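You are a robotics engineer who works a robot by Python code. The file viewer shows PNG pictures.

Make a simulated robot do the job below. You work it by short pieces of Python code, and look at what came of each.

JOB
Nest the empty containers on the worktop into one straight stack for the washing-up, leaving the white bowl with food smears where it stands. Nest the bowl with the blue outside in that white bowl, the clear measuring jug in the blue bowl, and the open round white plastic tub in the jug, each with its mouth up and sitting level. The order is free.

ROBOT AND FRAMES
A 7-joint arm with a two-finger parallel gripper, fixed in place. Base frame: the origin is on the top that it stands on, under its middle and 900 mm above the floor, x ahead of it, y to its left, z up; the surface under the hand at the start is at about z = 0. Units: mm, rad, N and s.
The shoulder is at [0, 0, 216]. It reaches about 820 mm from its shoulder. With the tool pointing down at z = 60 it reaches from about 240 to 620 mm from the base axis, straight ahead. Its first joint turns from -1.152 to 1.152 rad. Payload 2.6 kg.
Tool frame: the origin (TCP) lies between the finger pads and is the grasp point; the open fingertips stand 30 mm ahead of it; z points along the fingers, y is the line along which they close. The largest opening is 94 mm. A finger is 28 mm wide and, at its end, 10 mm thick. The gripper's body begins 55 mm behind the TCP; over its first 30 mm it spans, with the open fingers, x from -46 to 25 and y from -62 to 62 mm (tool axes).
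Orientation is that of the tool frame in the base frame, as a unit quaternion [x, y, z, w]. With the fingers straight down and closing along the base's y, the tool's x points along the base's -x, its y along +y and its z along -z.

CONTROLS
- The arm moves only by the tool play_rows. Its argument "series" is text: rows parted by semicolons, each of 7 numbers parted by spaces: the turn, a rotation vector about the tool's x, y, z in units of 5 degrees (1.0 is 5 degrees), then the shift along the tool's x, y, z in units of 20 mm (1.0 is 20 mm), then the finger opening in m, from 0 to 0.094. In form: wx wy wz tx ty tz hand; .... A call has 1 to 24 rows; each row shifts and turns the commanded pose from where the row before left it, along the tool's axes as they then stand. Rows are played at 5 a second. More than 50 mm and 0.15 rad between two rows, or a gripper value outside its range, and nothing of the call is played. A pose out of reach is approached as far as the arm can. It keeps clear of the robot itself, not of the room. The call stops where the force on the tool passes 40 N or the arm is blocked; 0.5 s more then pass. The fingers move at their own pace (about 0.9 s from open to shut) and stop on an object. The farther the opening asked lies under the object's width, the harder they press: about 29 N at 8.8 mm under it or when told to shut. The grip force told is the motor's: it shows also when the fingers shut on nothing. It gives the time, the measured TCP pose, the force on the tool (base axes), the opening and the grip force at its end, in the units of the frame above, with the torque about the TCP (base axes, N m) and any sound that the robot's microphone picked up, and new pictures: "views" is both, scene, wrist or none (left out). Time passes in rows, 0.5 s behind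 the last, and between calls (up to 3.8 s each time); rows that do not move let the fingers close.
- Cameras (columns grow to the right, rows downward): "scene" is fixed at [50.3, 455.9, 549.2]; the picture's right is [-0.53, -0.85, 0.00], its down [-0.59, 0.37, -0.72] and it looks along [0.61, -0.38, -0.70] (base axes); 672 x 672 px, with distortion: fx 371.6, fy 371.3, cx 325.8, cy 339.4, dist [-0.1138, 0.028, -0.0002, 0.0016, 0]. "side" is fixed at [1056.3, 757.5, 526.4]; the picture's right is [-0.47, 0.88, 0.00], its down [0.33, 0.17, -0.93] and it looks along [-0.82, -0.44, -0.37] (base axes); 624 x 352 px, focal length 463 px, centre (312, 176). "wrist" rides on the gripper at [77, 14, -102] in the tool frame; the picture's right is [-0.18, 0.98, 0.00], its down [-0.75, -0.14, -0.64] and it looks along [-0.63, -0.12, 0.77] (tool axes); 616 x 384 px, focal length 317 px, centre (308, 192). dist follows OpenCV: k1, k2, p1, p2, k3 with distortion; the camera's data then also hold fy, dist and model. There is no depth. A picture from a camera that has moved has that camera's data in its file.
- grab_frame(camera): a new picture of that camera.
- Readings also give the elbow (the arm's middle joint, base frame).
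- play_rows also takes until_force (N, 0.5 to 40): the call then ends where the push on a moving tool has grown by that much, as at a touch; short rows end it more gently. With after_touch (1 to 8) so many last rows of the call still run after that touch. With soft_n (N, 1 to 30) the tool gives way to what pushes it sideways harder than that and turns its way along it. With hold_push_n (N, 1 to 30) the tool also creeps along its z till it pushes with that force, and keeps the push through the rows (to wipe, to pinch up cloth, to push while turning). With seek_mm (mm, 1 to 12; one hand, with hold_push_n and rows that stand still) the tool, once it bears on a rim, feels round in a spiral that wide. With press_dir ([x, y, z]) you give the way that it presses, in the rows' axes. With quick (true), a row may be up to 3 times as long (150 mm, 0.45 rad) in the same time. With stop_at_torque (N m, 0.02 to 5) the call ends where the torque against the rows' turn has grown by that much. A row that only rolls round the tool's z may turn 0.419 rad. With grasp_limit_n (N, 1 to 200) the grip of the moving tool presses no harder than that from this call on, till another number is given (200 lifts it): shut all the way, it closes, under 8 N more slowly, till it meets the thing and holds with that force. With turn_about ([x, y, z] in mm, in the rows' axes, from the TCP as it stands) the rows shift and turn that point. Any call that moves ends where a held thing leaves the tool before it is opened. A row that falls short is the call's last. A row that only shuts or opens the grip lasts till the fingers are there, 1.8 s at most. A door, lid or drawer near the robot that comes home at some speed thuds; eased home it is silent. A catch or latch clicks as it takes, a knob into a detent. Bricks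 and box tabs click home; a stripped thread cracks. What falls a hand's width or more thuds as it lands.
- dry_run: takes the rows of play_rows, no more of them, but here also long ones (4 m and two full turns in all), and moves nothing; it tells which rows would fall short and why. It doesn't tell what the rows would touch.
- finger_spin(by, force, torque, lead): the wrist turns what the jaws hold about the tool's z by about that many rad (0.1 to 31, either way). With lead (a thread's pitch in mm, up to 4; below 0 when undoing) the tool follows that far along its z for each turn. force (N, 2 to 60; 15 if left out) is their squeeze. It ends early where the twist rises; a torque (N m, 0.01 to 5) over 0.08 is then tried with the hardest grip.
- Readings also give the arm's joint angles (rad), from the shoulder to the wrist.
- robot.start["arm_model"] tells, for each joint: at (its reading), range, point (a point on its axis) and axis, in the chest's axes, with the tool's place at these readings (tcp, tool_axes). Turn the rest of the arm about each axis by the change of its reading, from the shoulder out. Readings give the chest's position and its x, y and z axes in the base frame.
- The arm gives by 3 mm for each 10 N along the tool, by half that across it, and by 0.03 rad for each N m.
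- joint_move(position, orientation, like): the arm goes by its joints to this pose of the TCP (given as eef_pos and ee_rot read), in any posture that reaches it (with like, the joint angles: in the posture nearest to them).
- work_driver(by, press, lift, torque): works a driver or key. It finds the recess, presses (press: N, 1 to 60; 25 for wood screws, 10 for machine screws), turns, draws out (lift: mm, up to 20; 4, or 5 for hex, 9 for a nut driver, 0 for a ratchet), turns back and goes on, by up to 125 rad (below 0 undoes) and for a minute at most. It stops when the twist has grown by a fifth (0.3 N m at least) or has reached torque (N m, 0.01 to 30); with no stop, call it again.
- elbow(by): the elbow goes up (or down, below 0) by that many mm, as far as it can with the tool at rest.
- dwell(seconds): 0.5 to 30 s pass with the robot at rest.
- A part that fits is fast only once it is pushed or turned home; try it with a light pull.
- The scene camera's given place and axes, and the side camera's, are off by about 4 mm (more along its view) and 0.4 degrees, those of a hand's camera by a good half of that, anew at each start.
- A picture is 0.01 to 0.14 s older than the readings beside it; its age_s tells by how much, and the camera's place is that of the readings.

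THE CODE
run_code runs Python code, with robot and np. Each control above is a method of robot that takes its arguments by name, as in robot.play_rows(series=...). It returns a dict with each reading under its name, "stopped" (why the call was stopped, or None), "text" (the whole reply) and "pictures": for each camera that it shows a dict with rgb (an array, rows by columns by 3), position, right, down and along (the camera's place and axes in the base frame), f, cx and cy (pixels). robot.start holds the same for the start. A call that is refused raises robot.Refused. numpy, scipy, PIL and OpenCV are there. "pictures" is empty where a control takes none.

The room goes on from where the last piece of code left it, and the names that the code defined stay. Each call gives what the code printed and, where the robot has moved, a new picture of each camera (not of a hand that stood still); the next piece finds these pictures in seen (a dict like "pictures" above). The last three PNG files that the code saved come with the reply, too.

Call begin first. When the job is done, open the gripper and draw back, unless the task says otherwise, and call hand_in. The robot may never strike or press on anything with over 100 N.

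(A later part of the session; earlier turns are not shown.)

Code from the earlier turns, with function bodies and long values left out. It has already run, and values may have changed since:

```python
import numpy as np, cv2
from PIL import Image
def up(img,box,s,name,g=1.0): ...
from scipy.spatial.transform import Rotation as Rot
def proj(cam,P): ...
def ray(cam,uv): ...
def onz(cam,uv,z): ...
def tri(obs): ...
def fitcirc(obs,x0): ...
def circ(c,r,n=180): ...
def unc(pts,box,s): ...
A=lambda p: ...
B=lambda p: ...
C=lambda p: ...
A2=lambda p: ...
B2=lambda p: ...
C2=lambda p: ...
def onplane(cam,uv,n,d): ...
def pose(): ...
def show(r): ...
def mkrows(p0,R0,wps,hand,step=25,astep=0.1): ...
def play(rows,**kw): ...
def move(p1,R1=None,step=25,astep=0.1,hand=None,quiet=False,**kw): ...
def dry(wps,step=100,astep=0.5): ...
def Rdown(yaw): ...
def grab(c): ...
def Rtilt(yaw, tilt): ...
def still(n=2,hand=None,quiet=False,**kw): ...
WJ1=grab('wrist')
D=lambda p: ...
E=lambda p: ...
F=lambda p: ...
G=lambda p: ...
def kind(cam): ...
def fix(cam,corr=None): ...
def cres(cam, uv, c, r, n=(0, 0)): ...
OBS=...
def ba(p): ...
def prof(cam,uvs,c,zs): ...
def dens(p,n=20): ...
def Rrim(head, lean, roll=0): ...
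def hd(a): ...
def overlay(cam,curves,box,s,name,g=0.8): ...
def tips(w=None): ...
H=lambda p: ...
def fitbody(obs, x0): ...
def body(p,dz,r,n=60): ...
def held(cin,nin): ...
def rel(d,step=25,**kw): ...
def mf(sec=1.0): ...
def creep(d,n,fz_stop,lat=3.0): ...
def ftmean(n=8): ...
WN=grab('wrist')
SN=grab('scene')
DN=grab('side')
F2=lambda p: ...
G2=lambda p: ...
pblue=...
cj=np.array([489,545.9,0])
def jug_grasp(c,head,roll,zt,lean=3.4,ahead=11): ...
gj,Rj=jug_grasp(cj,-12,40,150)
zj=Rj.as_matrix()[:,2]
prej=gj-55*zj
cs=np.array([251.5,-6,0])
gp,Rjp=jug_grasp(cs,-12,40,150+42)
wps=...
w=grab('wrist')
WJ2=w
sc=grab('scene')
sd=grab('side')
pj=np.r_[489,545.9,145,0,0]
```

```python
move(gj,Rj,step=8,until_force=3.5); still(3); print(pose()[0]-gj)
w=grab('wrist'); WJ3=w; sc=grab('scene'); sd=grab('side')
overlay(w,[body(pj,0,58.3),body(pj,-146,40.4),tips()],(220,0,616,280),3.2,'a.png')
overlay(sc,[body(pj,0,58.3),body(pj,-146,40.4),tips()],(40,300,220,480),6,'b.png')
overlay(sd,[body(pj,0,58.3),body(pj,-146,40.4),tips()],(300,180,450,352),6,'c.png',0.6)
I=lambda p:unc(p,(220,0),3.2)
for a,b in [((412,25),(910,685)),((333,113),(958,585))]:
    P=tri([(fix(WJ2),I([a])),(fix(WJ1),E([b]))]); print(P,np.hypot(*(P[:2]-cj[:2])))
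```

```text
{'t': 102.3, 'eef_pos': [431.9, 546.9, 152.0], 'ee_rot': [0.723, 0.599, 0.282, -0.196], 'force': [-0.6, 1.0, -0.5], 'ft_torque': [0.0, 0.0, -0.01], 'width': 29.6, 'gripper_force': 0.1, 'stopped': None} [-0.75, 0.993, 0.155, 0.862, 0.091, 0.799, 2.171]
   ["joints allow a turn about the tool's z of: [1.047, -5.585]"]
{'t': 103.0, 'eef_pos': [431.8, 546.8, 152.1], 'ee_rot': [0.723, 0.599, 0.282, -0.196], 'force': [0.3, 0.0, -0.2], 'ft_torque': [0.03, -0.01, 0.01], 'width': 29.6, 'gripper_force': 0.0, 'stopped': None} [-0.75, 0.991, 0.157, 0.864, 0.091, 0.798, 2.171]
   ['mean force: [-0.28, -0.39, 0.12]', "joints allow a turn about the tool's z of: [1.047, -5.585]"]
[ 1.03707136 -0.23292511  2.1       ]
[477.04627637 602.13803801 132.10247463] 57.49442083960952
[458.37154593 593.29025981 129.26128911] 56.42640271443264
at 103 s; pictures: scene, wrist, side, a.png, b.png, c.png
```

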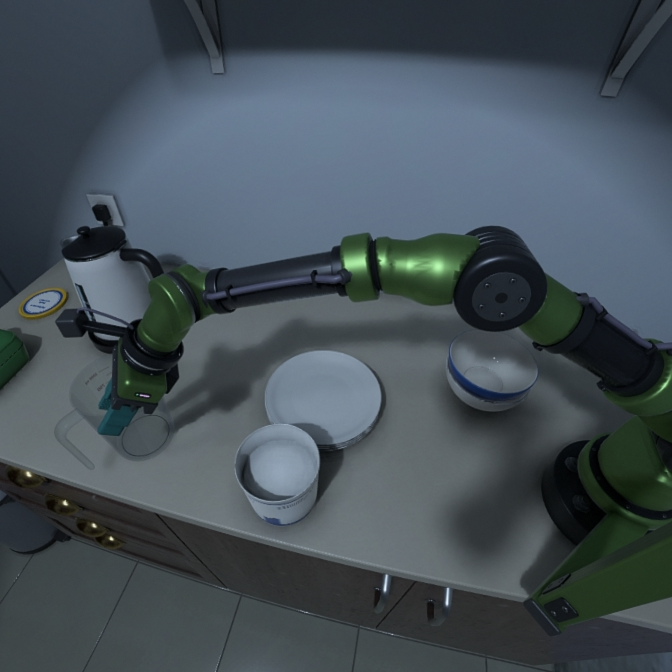

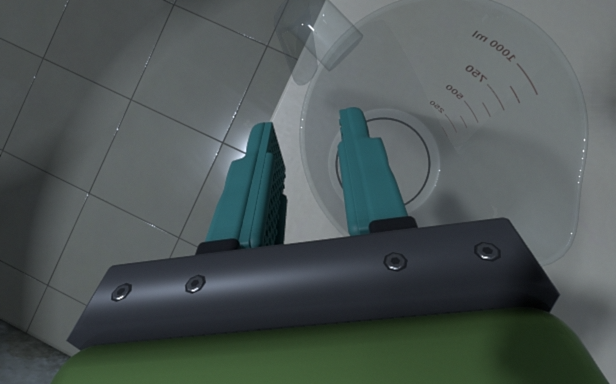

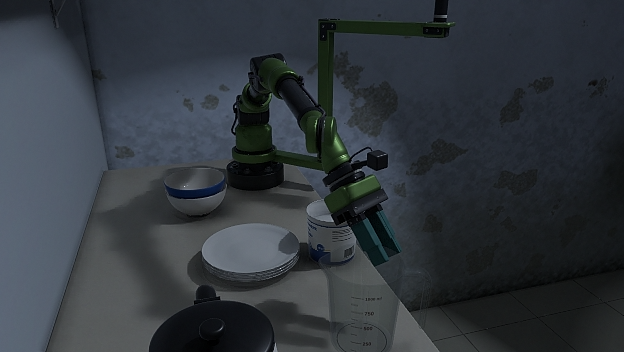

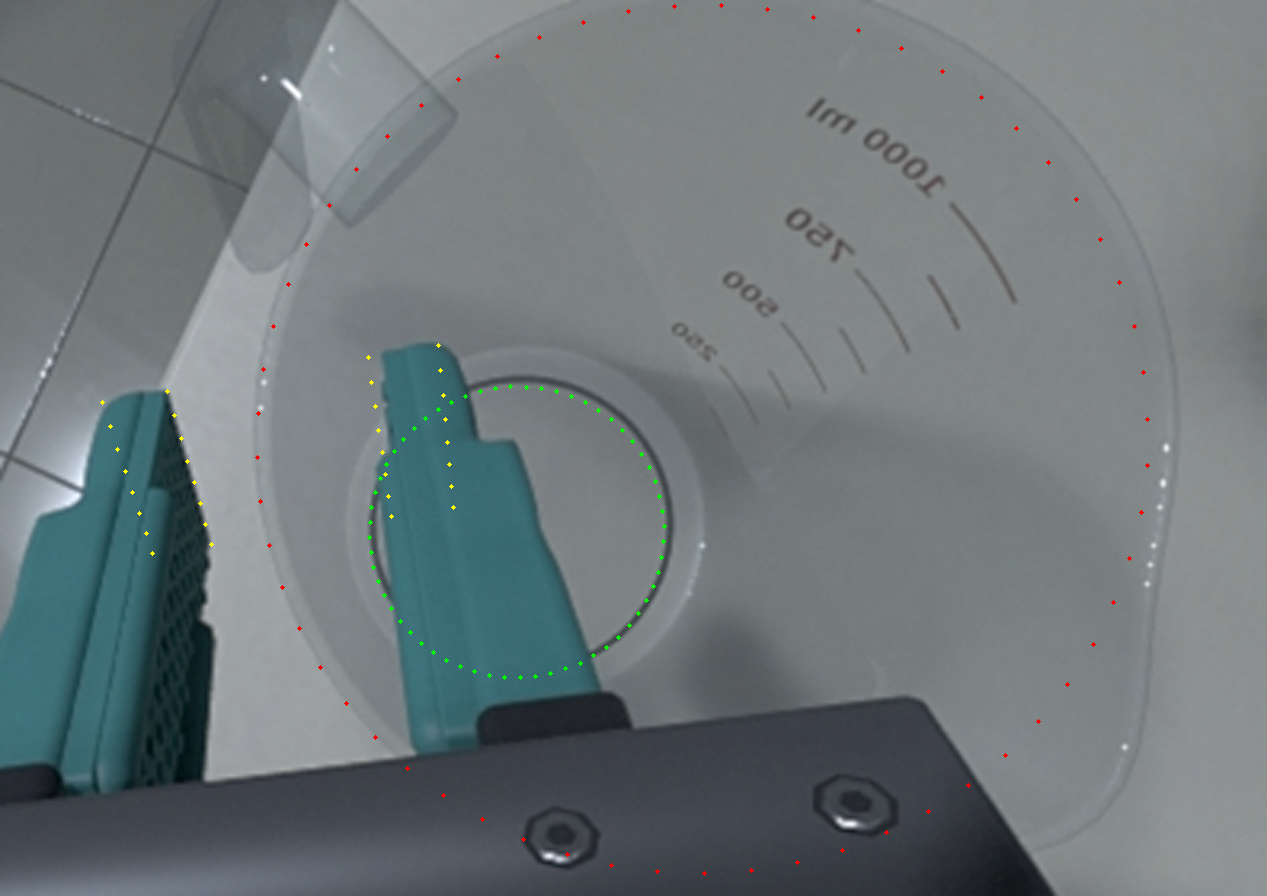

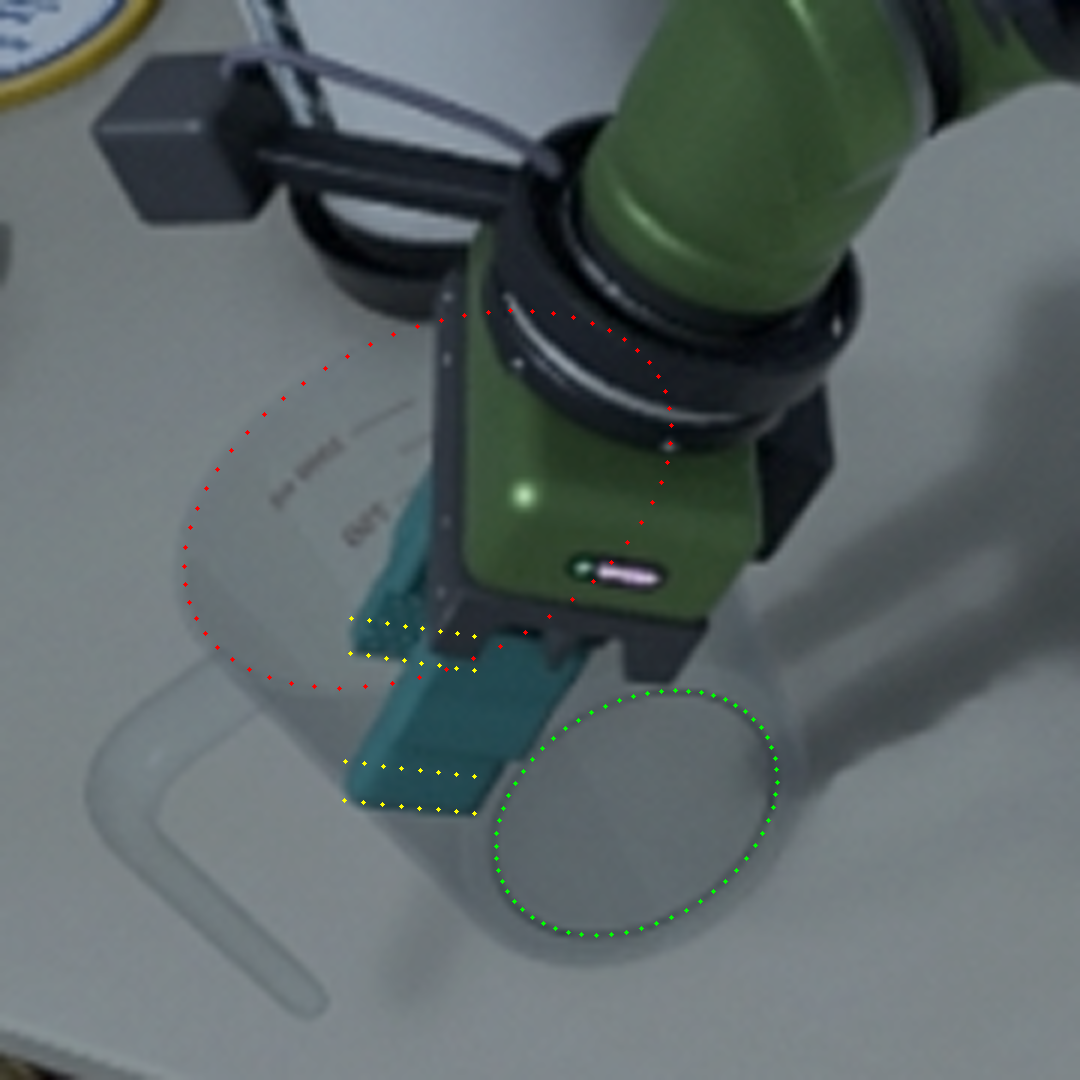

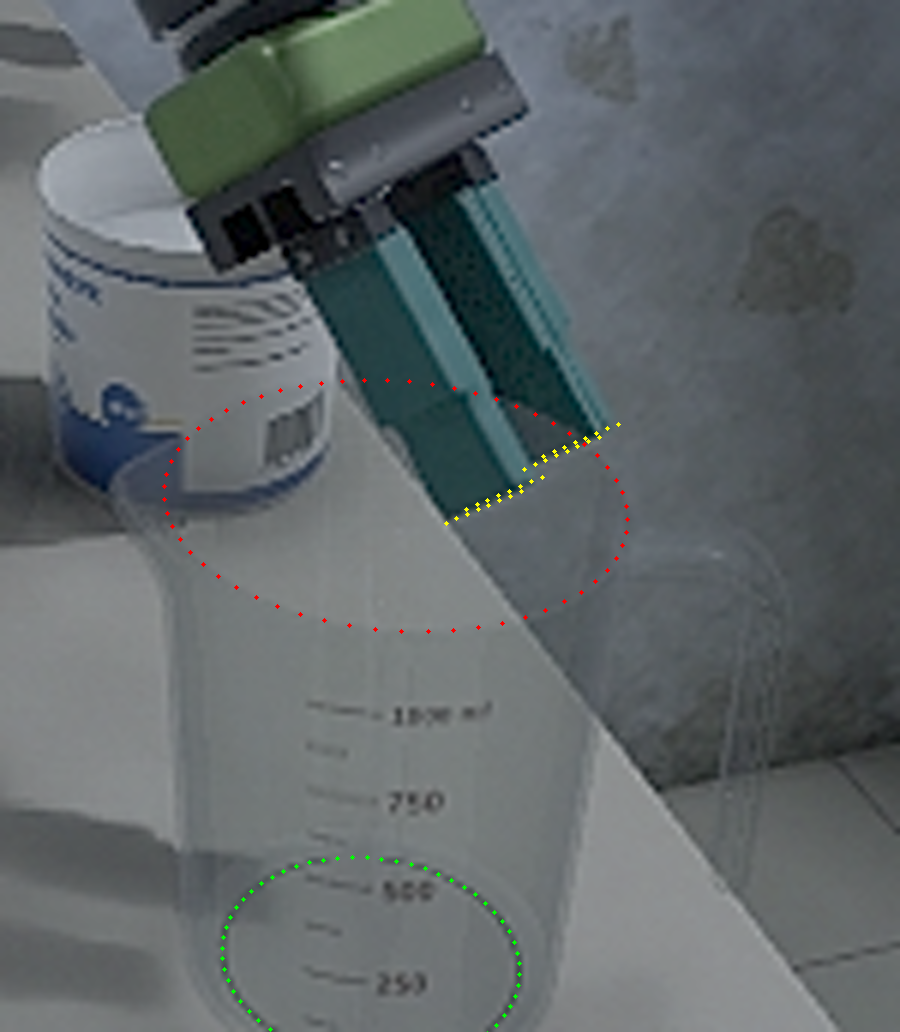

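```python
rel([-0.5,0,-2],quiet=True)
still(1,hand=0.020,quiet=True); still(1,hand=0.014,quiet=True); still(1,hand=0.009,quiet=True); still(3,hand=0.0)
print(ftmean(2))
WJ4=grab('wrist')
rel([0,0,25],step=5)
print(ftmean(4))
WJ5=grab('wrist'); SJ5=grab('scene'); DJ5=grab('side')
up(WJ5['rgb'],(220,0,616,280),3.2,'a.png',1.0)
up(SJ5['rgb'],(30,300,210,480),6,'b.png',0.8)
up(DJ5['rgb'],(300,180,450,352),6,'c.png',0.6)
```

```text
{'t': 111.2, 'eef_pos': [430.4, 547.3, 150.4], 'ee_rot': [0.723, 0.599, 0.282, -0.196], 'force': [0.4, 0.8, 1.1], 'ft_torque': [0.01, 0.04, 0.05], 'width': 8.7, 'gripper_force': 15.1, 'stopped': None} [-0.75, 0.995, 0.157, 0.866, 0.093, 0.794, 2.169]
   ['mean force: [0.15, 0.0, 0.31]', "joints allow a turn about the tool's z of: [1.047, -5.585]"]
(array([ 0.24, -0.03,  0.17]), array([ 0.005,  0.02 , -0.01 ]))
{'t': 113.6, 'eef_pos': [430.0, 547.3, 174.5], 'ee_rot': [0.723, 0.599, 0.281, -0.197], 'force': [-0.3, -0.1, -2.0], 'ft_torque': [-0.02, 0.14, 0.02], 'width': 8.8, 'gripper_force': 15.2, 'stopped': None} [-0.763, 0.974, 0.136, 0.82, 0.072, 0.867, 2.176]
   ["joints allow a turn about the tool's z of: [1.047, -5.585]"]
(array([ 0.01,  0.21, -1.57]), array([0.005, 0.078, 0.005]))
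at 116 s; pictures: scene, wrist, side, a.png, b.png, c.png
```

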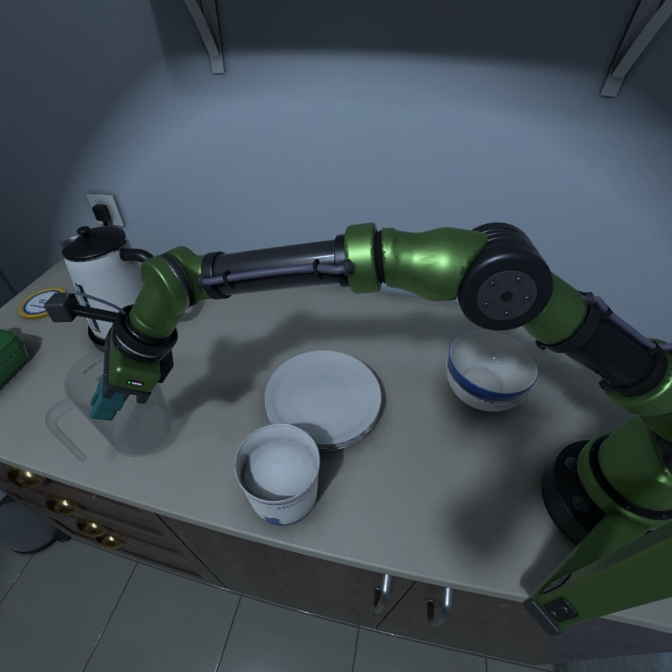

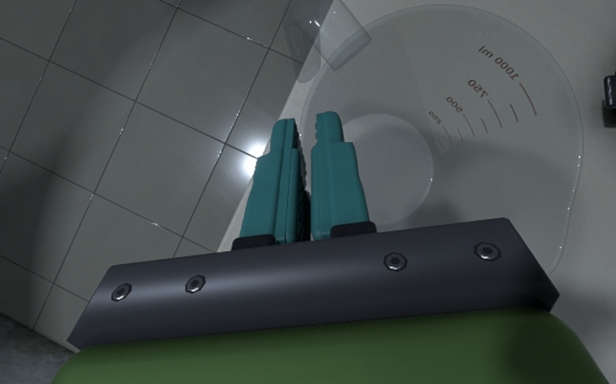

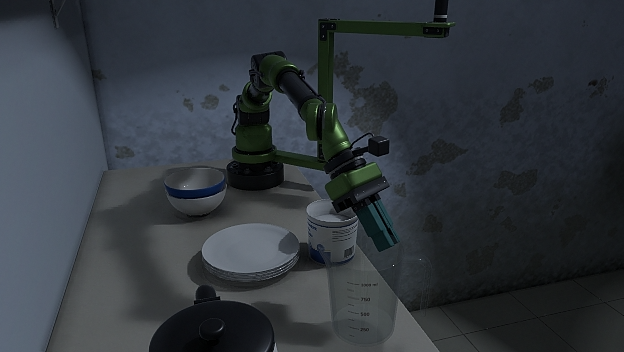

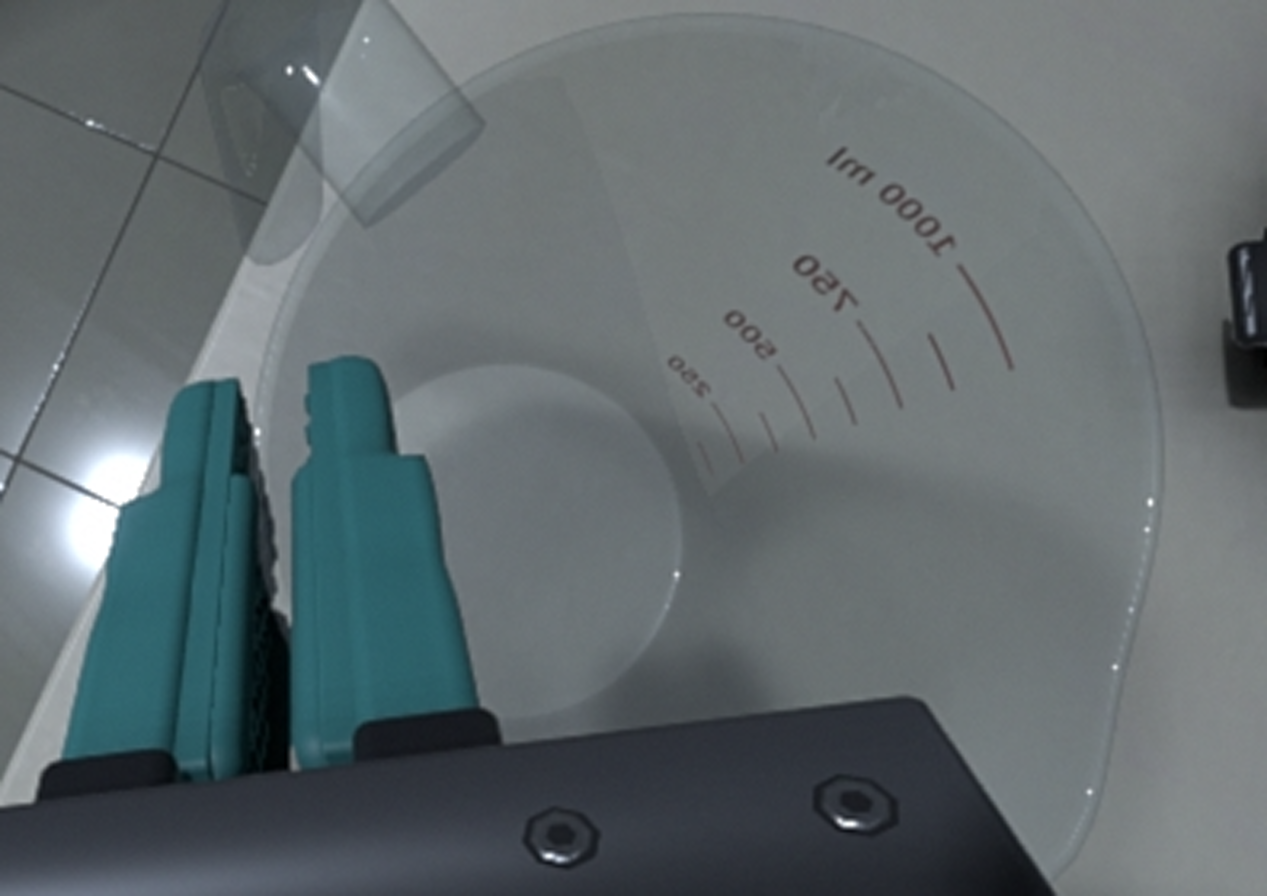

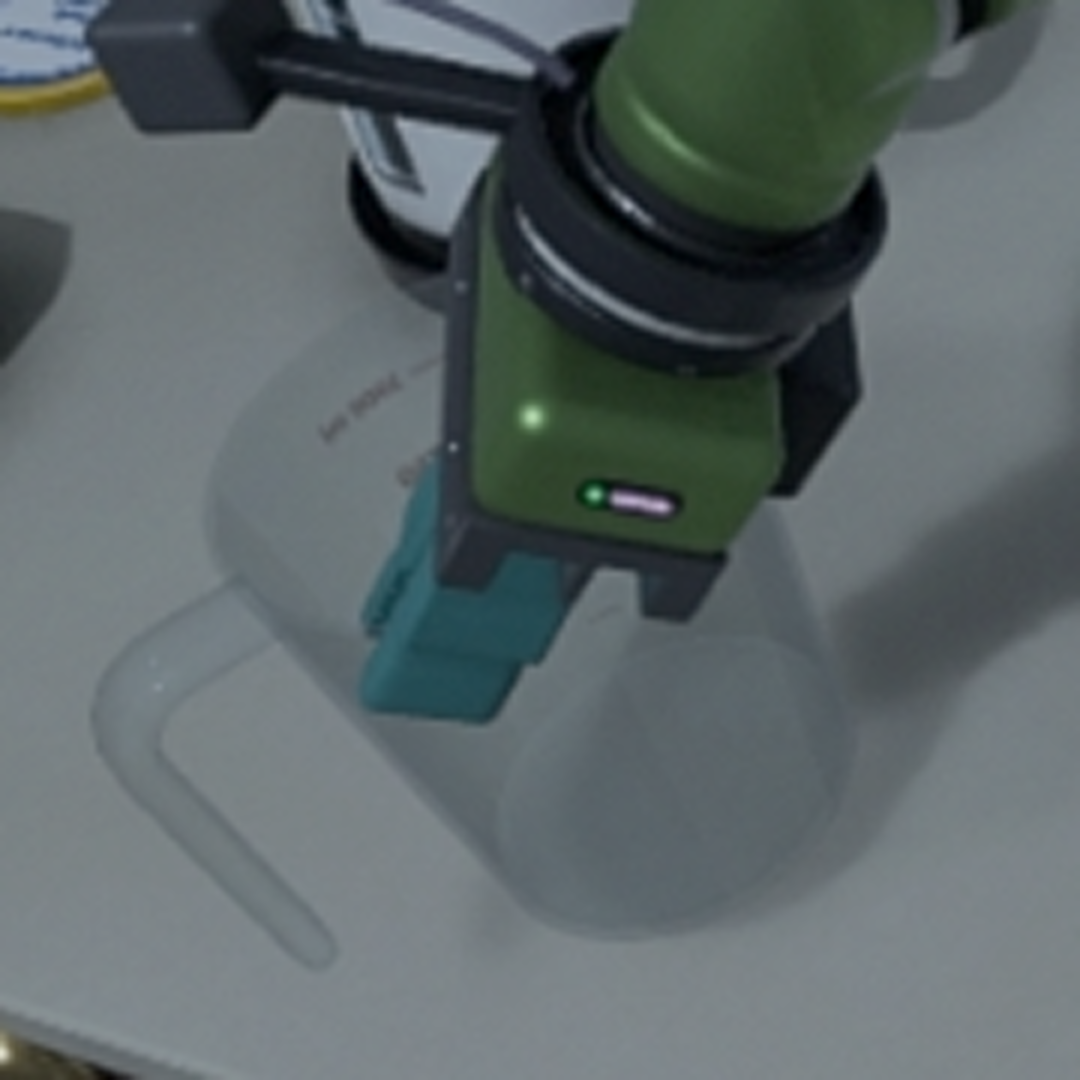

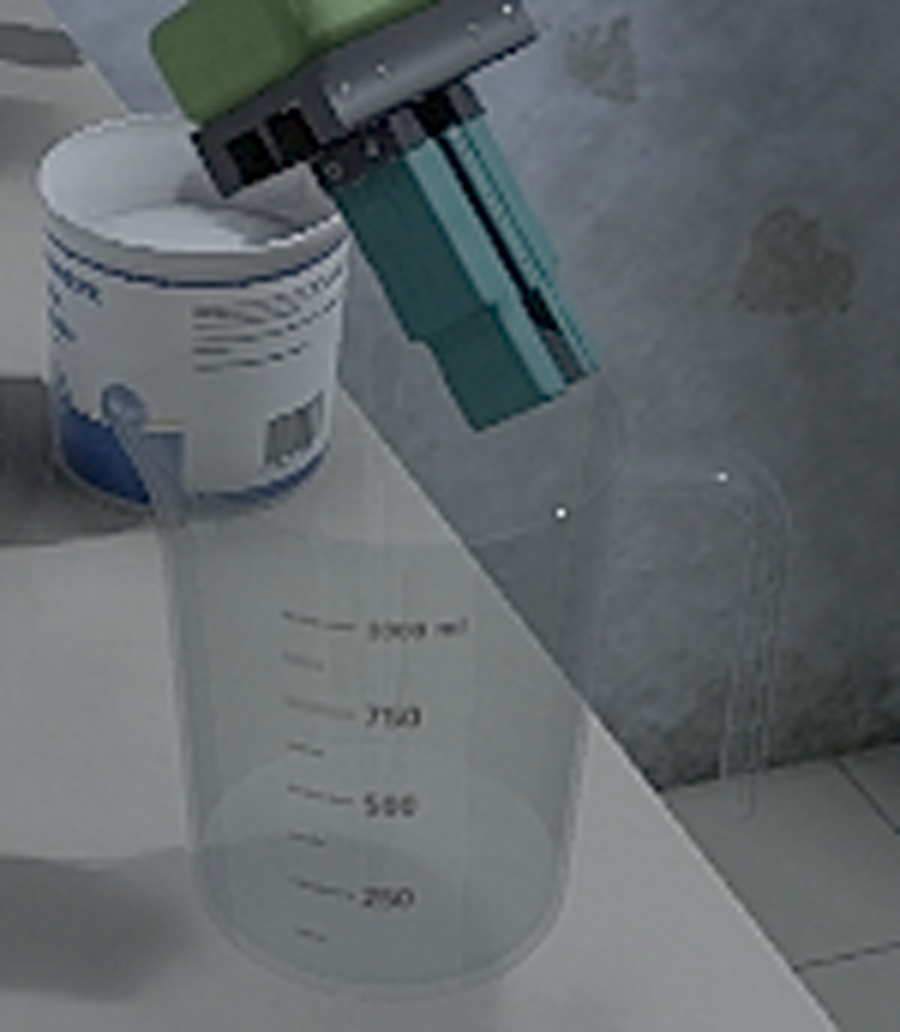

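```python
o_rim=[(fix(WJ3),I([(262,400),(262,520),(290,630),(345,720),(290,265),(370,140),(470,55),(570,8),(860,8),(990,72),(1090,170),(1150,290),(1170,400)])),(fix(WJ2),I([(263,300),(280,165),(295,400),(370,520),(850,8),(910,85),(950,210)]))]+[(fix(c),u) for c,u in OBS['jug']]
print('rim',fitcirc(o_rim,[489,546,146,58]))
o_fl=[(fix(WJ3),I([(347,520),(360,590),(520,347),(640,390),(703,545),(688,595),(610,680),(690,460)])),(fix(WJ2),I([(333,410),(380,305),(490,262),(590,297),(640,440),(610,510)])),(fix(WJ1),E([(268,50),(310,160),(381,225),(530,272),(740,170),(795,50)]))]
print('floor',fitcirc(o_fl,[489,546,5,49]))
J=lambda p:unc(p,(30,300),6); K=lambda p:unc(p,(300,180),6)
```

```text
rim (array([490.3, 545.7, 145. ,  60. ]), np.float64(1.73))
floor (array([491.1, 546.8,   1.2,  48.4]), np.float64(0.44))
at 116 s; pictures: none, as the robot has not moved
```

```python
RJ,RF,DZ=59.5,48.4,-144
p3=fitbody([(WJ3,I([(262,400),(262,520),(290,630),(345,720),(290,265),(370,140),(470,55),(570,8),(860,8),(990,72),(1090,170),(1150,290),(1170,400)]),0,RJ),(WJ3,I([(347,520),(360,590),(520,347),(640,390),(703,545),(688,595),(610,680),(690,460)]),DZ,RF)],[489,546,146,0,0])
p5j=fitbody([(WJ5,I([(258,432),(275,330),(330,215),(450,95),(570,38),(710,19),(860,48),(990,120),(1090,230),(1145,360),(1157,460)]),0,RJ),(WJ5,I([(400,402),(450,372),(510,363),(600,390),(660,450),(683,530),(677,575),(630,665),(560,712)]),DZ,RF)],[489,546,170,0,0])
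overlay(SJ5,[body(p5j,0,RJ),body(p5j,DZ,RF)],(30,300,210,480),6,'b.png')
overlay(DJ5,[body(p5j,0,RJ),body(p5j,DZ,RF)],(300,180,450,352),6,'c.png',0.6)
```

```text
centre [489.5 545.6 146.4] tilt deg xy [-0.6 -0.5] rms 0.84
centre [488.2 541.8 166.9] tilt deg xy [ 1.4 -0.7] rms 0.62
at 116 s; pictures: b.png, c.png
```

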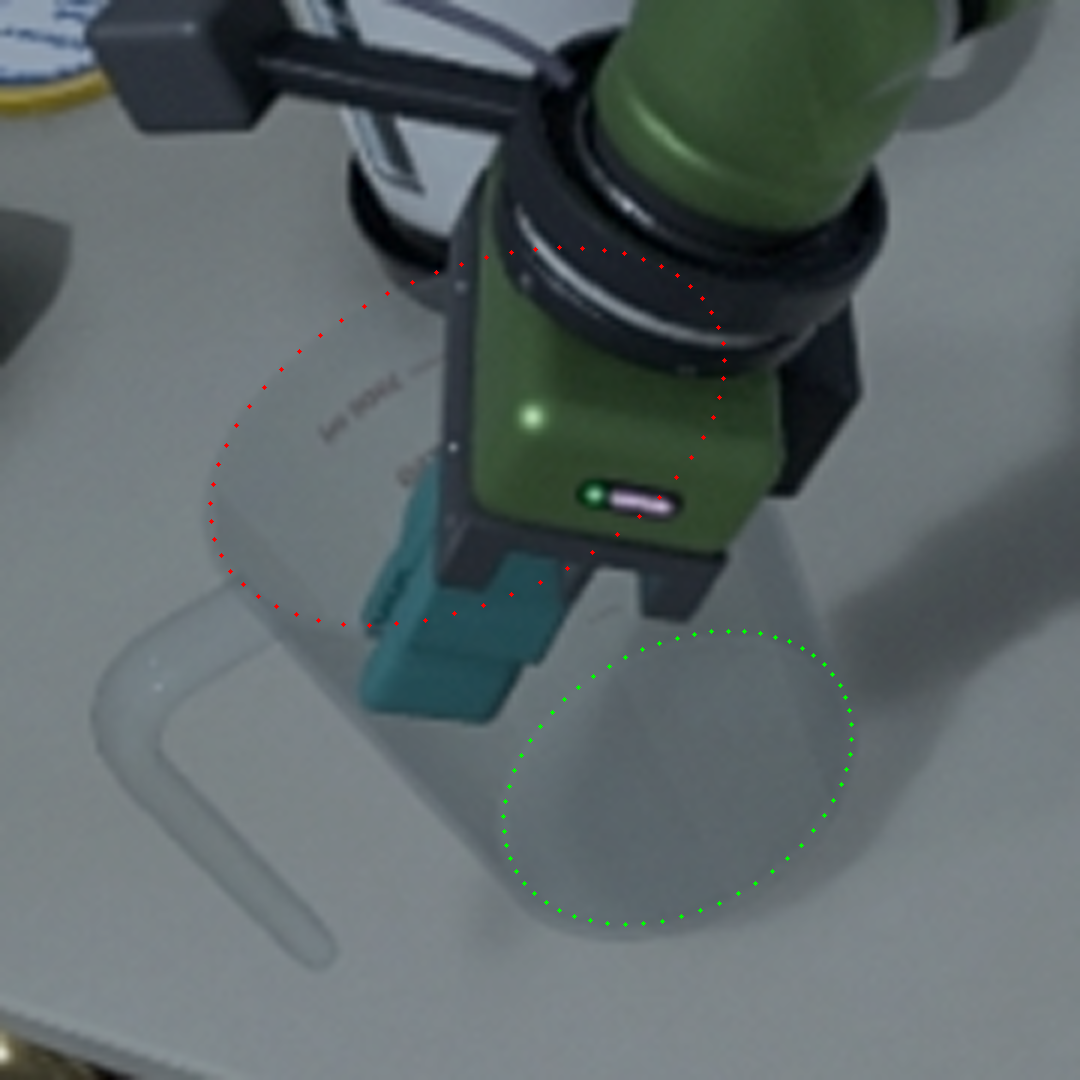

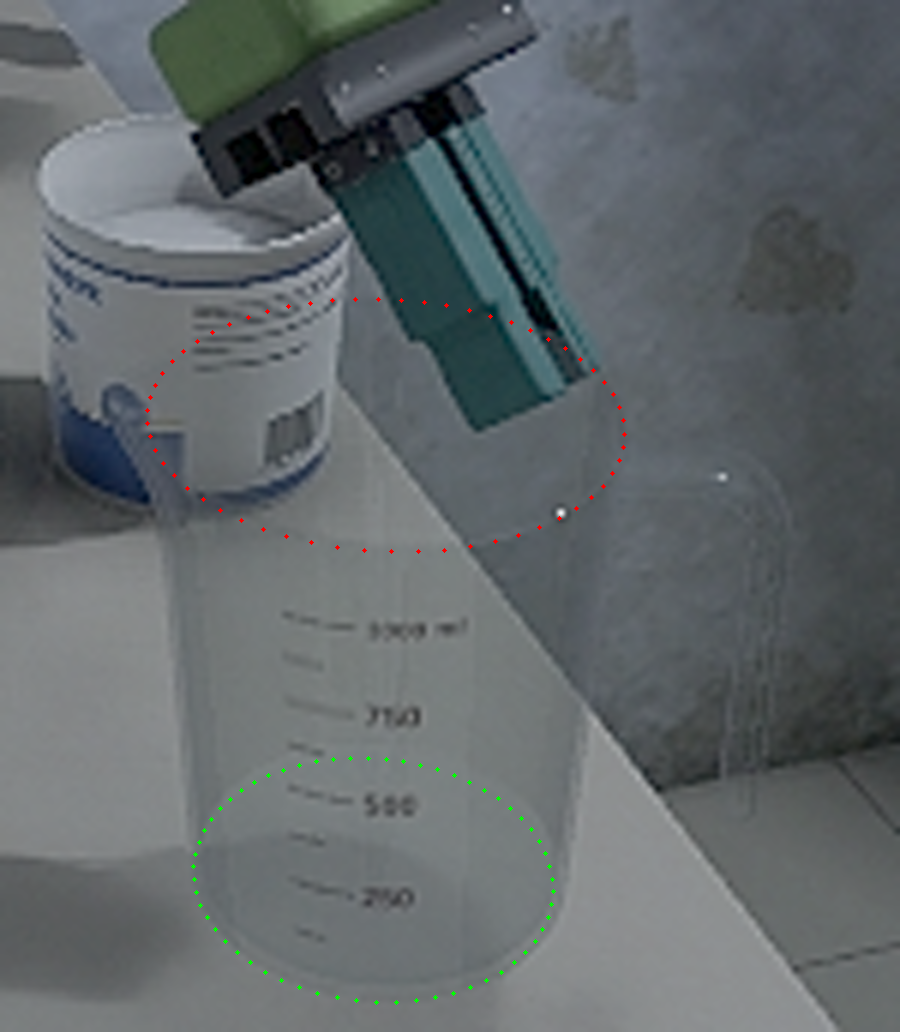

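```python
p,R=pose()
Nj=np.array([np.radians(1.8),np.radians(-0.4),1]);Nj/=np.linalg.norm(Nj)
cinj=R.inv().apply(p5j[:3]+[0,0,1]-p); ninj=R.inv().apply(Nj); print(cinj,ninj)
def level(R,nin):
    n=R.apply(nin); ax=np.cross(n,[0,0,1]); return Rot.from_rotvec(ax)*R
Rl=level(R,ninj)
Rl2=Rot.from_euler('z',4,degrees=True)*Rl
cs=np.array([252,-6,0])
tj=cs+[0,0,270]-Rl2.apply(cinj); print(tj)
dry([([415,500,230],Rl),([395,430,285],Rl),([310,170,285],Rl),(tj,Rl2),(tj-[0,0,90],Rl2)])
move([415,500,230],Rl,step=12); move([395,430,285],Rl,step=14); move([310,170,285],Rl,step=16); move(tj,Rl2,step=14); still(3)
w=grab('wrist'); sc=grab('scene'); sd=grab('side')
ph=held(cinj,ninj); print(ph.round(3))
overlay(w,[body(ph,0,RJ),body(ph,DZ,RF),body(pblue,0,73.4),body(pblue,-57,34.1)],(220,0,616,280),3.2,'a.png',1.0)
overlay(sc,[body(ph,0,RJ),body(ph,DZ,RF),body(pblue,0,73.4)],(430,240,610,420),6,'b.png')
overlay(sd,[body(ph,0,RJ),body(ph,DZ,RF),body(pblue,0,73.4)],(140,80,280,225),7,'c.png',0.6)
```

```text
[-0.8586596  57.76216281 11.39203426] [ 0.64106366  0.08390529 -0.76288747]
[193.29768968  -4.69411598 274.39506808]
9 every row is in reach
{'t': 117.5, 'eef_pos': [414.3, 500.7, 228.6], 'ee_rot': [0.72, 0.602, 0.291, -0.185], 'force': [0.2, 0.0, -2.0], 'ft_torque': [-0.01, 0.09, -0.02], 'width': 8.8, 'gripper_force': 14.9, 'stopped': None} [-0.703, 0.721, 0.152, 1.101, 0.099, 0.827, 2.142]
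   ["joints allow a turn about the tool's z of: [1.222, -5.76]"]
{'t': 119.4, 'eef_pos': [394.4, 429.0, 287.6], 'ee_rot': [0.719, 0.603, 0.291, -0.186], 'force': [-1.0, -0.5, -0.6], 'ft_torque': [0.01, 0.06, 0.02], 'width': 8.8, 'gripper_force': 15.1, 'stopped': None} [-0.585, 0.459, 0.182, 1.344, 0.15, 0.887, 2.035]
   ["joints allow a turn about the tool's z of: [1.222, -5.76]"]
{'t': 123.4, 'eef_pos': [312.4, 170.4, 284.4], 'ee_rot': [0.719, 0.603, 0.291, -0.186], 'force': [0.3, -0.1, -1.8], 'ft_torque': [-0.02, 0.08, 0.01], 'width': 8.8, 'gripper_force': 14.9, 'stopped': None} [-0.148, -0.159, 0.019, 2.112, 0.461, 1.147, 1.225]
   ["joints allow a turn about the tool's z of: [1.745, -4.363]"]
{'t': 127.1, 'eef_pos': [192.4, -5.4, 275.1], 'ee_rot': [0.698, 0.63, 0.282, -0.192], 'force': [0.1, -0.6, -1.7], 'ft_torque': [-0.02, 0.09, 0.04], 'width': 8.8, 'gripper_force': 14.6, 'stopped': None} [-0.002, -0.463, -0.497, 2.325, -0.035, 1.681, 0.609]
   ["joints allow a turn about the tool's z of: [2.793, -4.712]"]
{'t': 127.8, 'eef_pos': [192.5, -5.2, 274.8], 'ee_rot': [0.698, 0.63, 0.282, -0.192], 'force': [-0.2, 0.4, -1.2], 'ft_torque': [-0.02, 0.07, 0.01], 'width': 8.8, 'gripper_force': 15.2, 'stopped': None} [-0.002, -0.463, -0.497, 2.325, -0.035, 1.679, 0.611]
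   ['mean force: [0.4, -0.19, -1.55]', "joints allow a turn about the tool's z of: [2.793, -4.712]"]
[ 2.51215e+02 -6.44100e+00  2.70552e+02 -2.00000e-03  8.00000e-03]
at 128 s; pictures: scene, wrist, side, a.png, b.png, c.png
```

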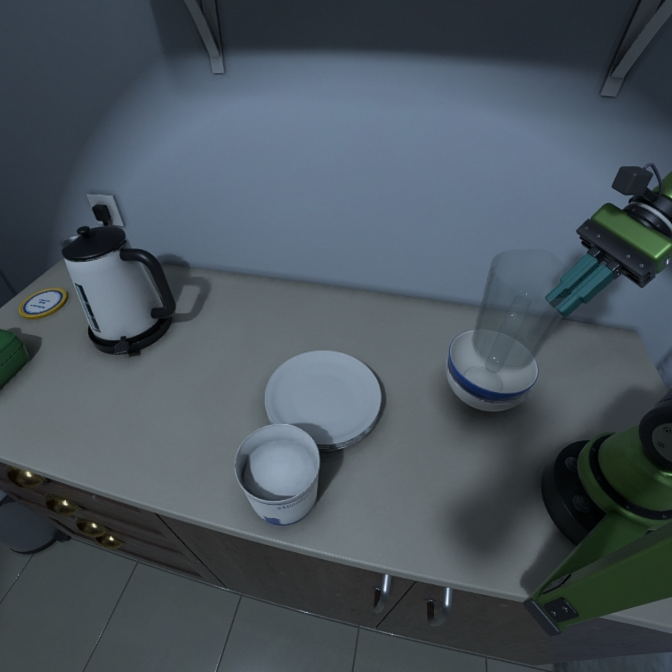

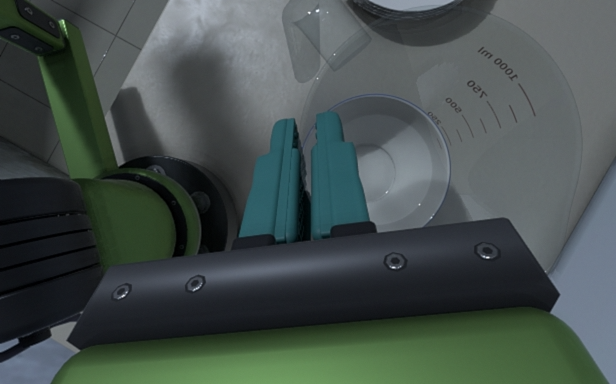

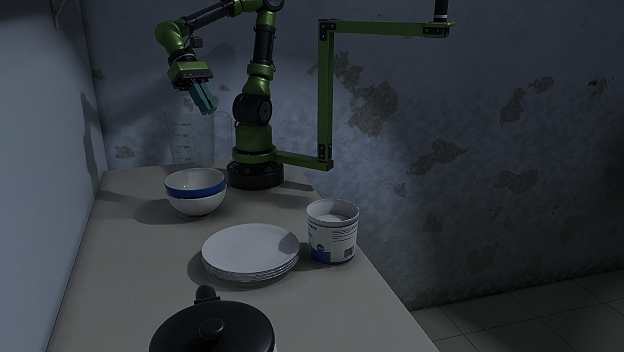

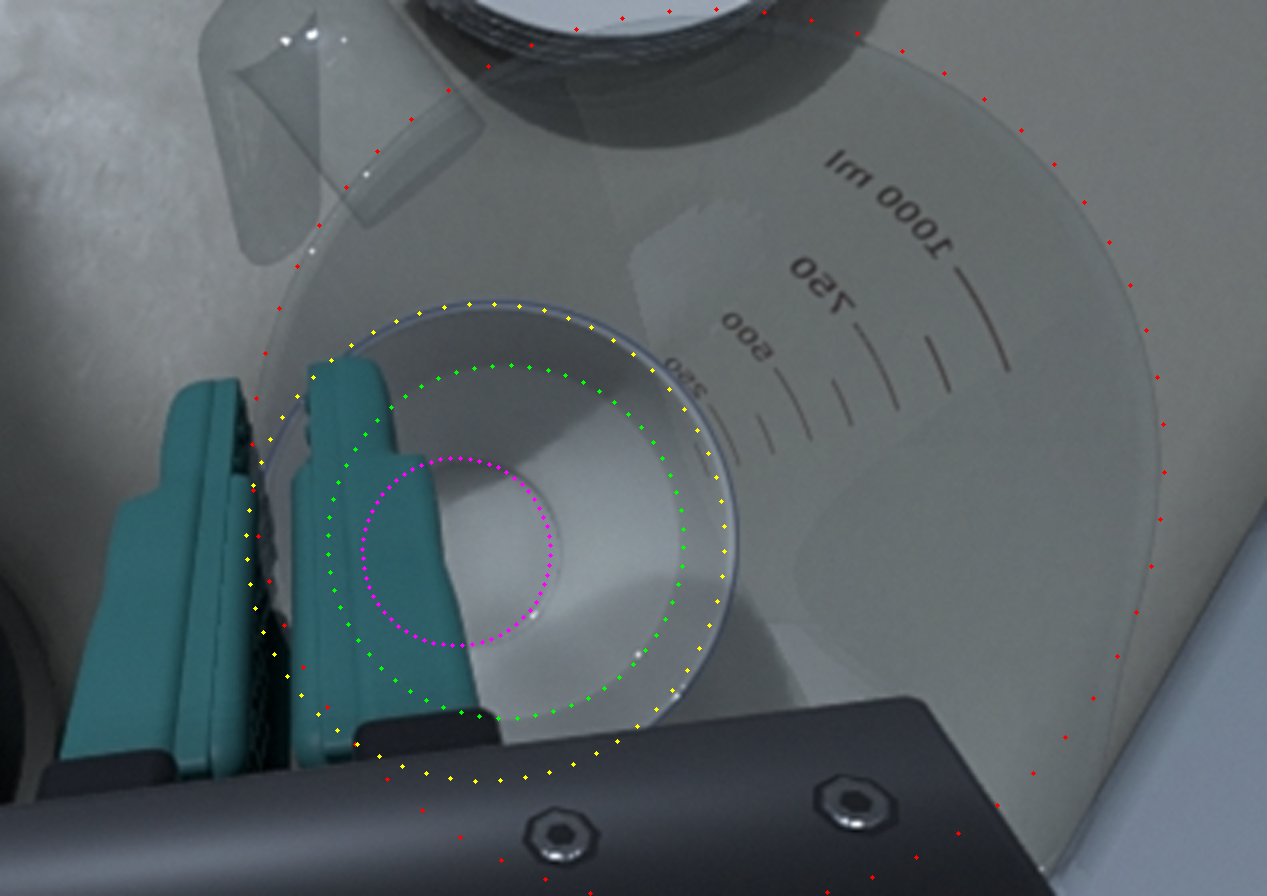

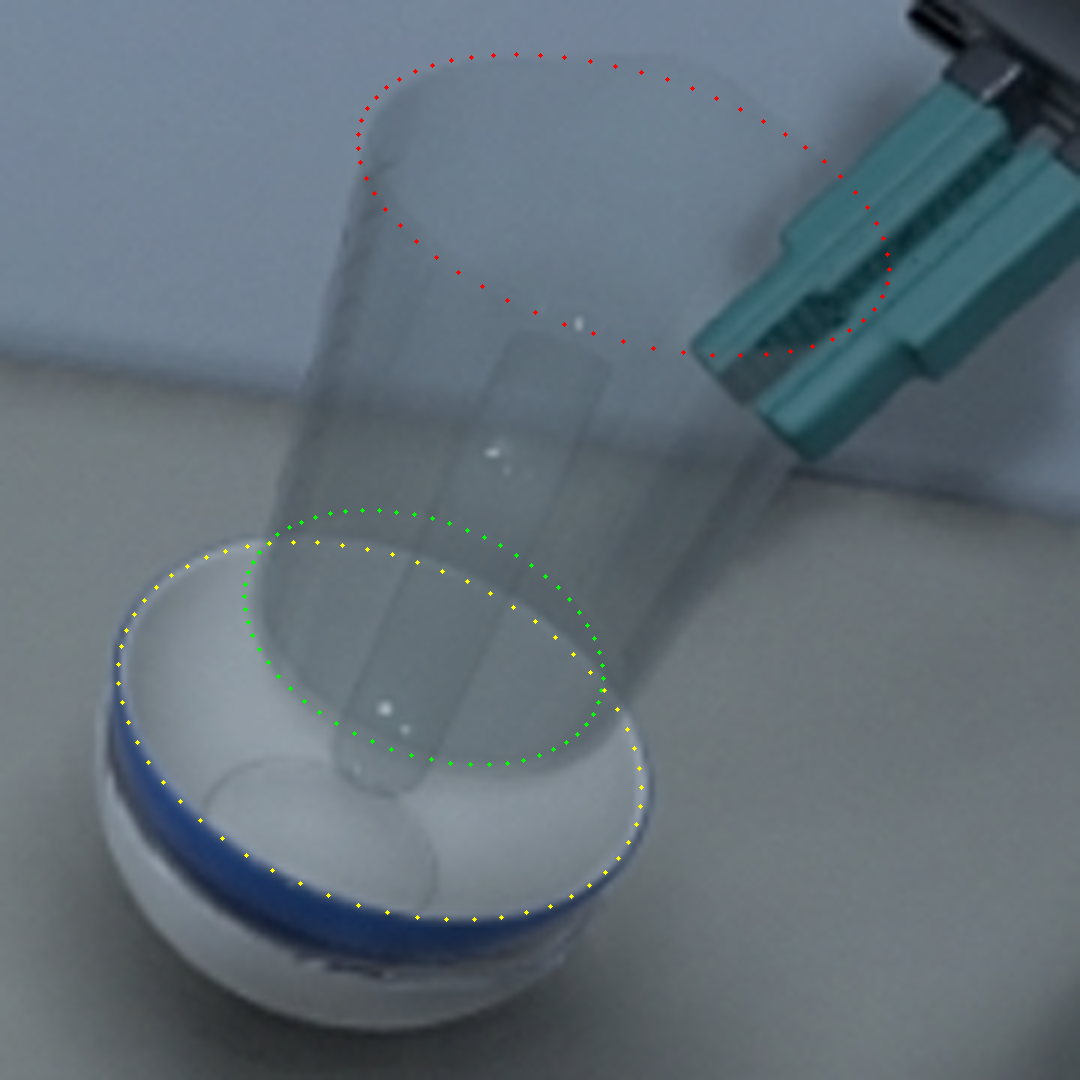

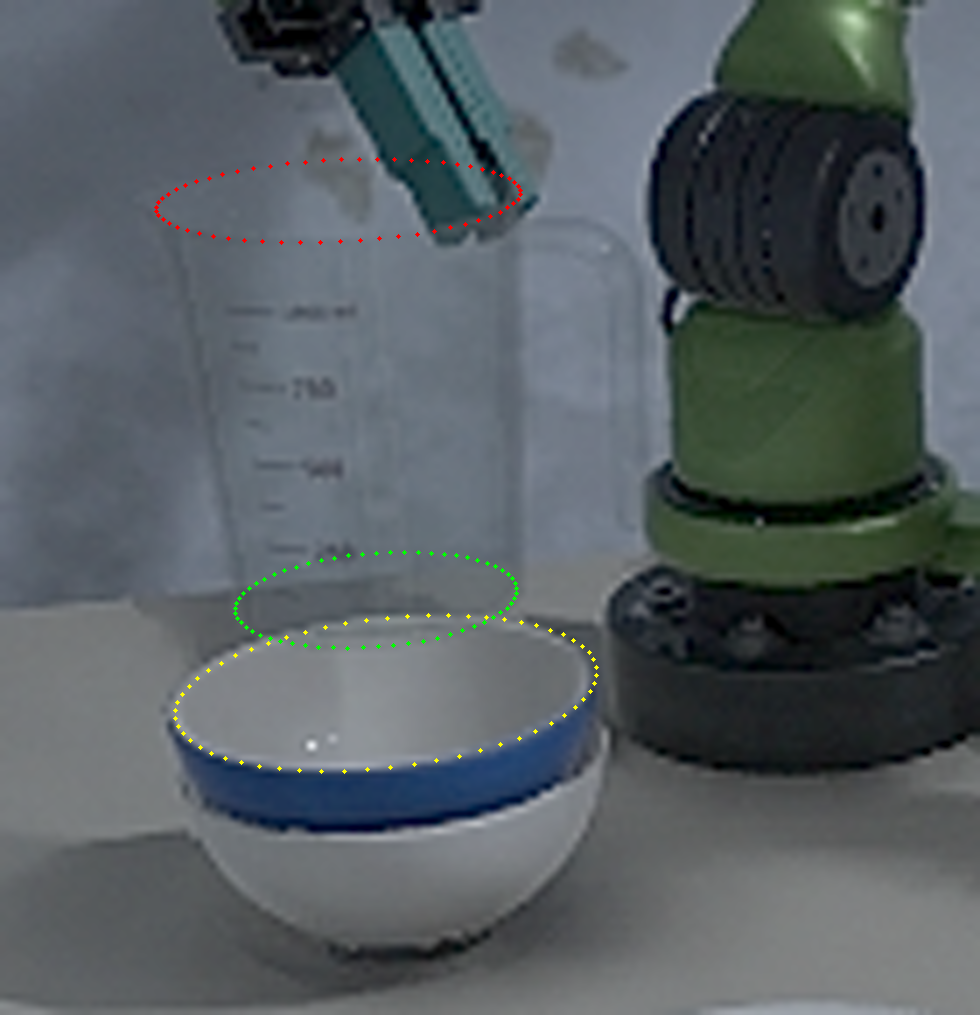

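```python
move(tj+[2.5,0.5,-52],Rl2,step=8,until_force=3.5); still(3)
w=grab('wrist'); sc=grab('scene'); sd=grab('side')
def avg(c,n=6):
    ps=[grab(c) for i in range(n)]; o=dict(ps[-1]); o['rgb']=np.mean([p['rgb'].astype(float) for p in ps],0); return o
def stretch(cam,box,s,name,lo=1,hi=99,curves=()):
    x0,y0,x1,y1=box; im=cam['rgb'][y0:y1,x0:x1].astype(float)
    a,b=np.percentile(im,[lo,hi]); im=np.clip((im-a)/(b-a),0,1)*255
    im=np.ascontiguousarray(cv2.resize(im,None,fx=s,fy=s,interpolation=cv2.INTER_CUBIC).clip(0,255).astype(np.uint8))
    cols=[(255,0,0),(0,255,0),(255,255,0),(255,0,255),(0,255,255),(255,128,0)]
    for j,cv in enumerate(curves):
        q=(proj(fix(cam),cv)-[x0,y0]+0.5)*s-0.5
        for u in q:
            if abs(u).max()<5000: cv2.circle(im,(int(round(u[0])),int(round(u[1]))),2,cols[j%6],-1)
    Image.fromarray(im).save(name)
sc=avg('scene'); sd=avg('side')
ph=held(cinj,ninj); print(ph.round(3))
overlay(w,[body(ph,0,RJ),body(ph,DZ,RF),body(pblue,0,73.4),body(pblue,-57,34.1)],(220,0,616,280),3.2,'a.png',1.0)
stretch(sc,(435,265,585,415),7,'b.png',8,99)
stretch(sd,(150,110,260,220),10,'c.png',15,95)
```

```text
{'t': 130.3, 'eef_pos': [195.3, -5.1, 221.9], 'ee_rot': [0.697, 0.629, 0.284, -0.196], 'force': [-0.1, 0.3, -1.6], 'ft_torque': [-0.03, 0.11, 0.01], 'width': 8.8, 'gripper_force': 14.8, 'stopped': None} [0.005, -0.367, -0.548, 2.447, 0.079, 1.497, 0.515]
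   ["joints allow a turn about the tool's z of: [2.793, -4.712]"]
{'t': 131.0, 'eef_pos': [195.2, -5.1, 222.1], 'ee_rot': [0.697, 0.629, 0.284, -0.196], 'force': [-0.2, 0.6, -1.6], 'ft_torque': [-0.03, 0.05, -0.03], 'width': 8.8, 'gripper_force': 15.3, 'stopped': None} [0.005, -0.367, -0.546, 2.447, 0.077, 1.499, 0.515]
   ['mean force: [-0.02, -0.2, -1.31]', "joints allow a turn about the tool's z of: [2.793, -4.712]"]
[ 2.53907e+02 -6.22200e+00  2.17720e+02 -0.00000e+00 -1.00000e-03]
at 131 s; pictures: scene, wrist, side, a.png, b.png, c.png
```

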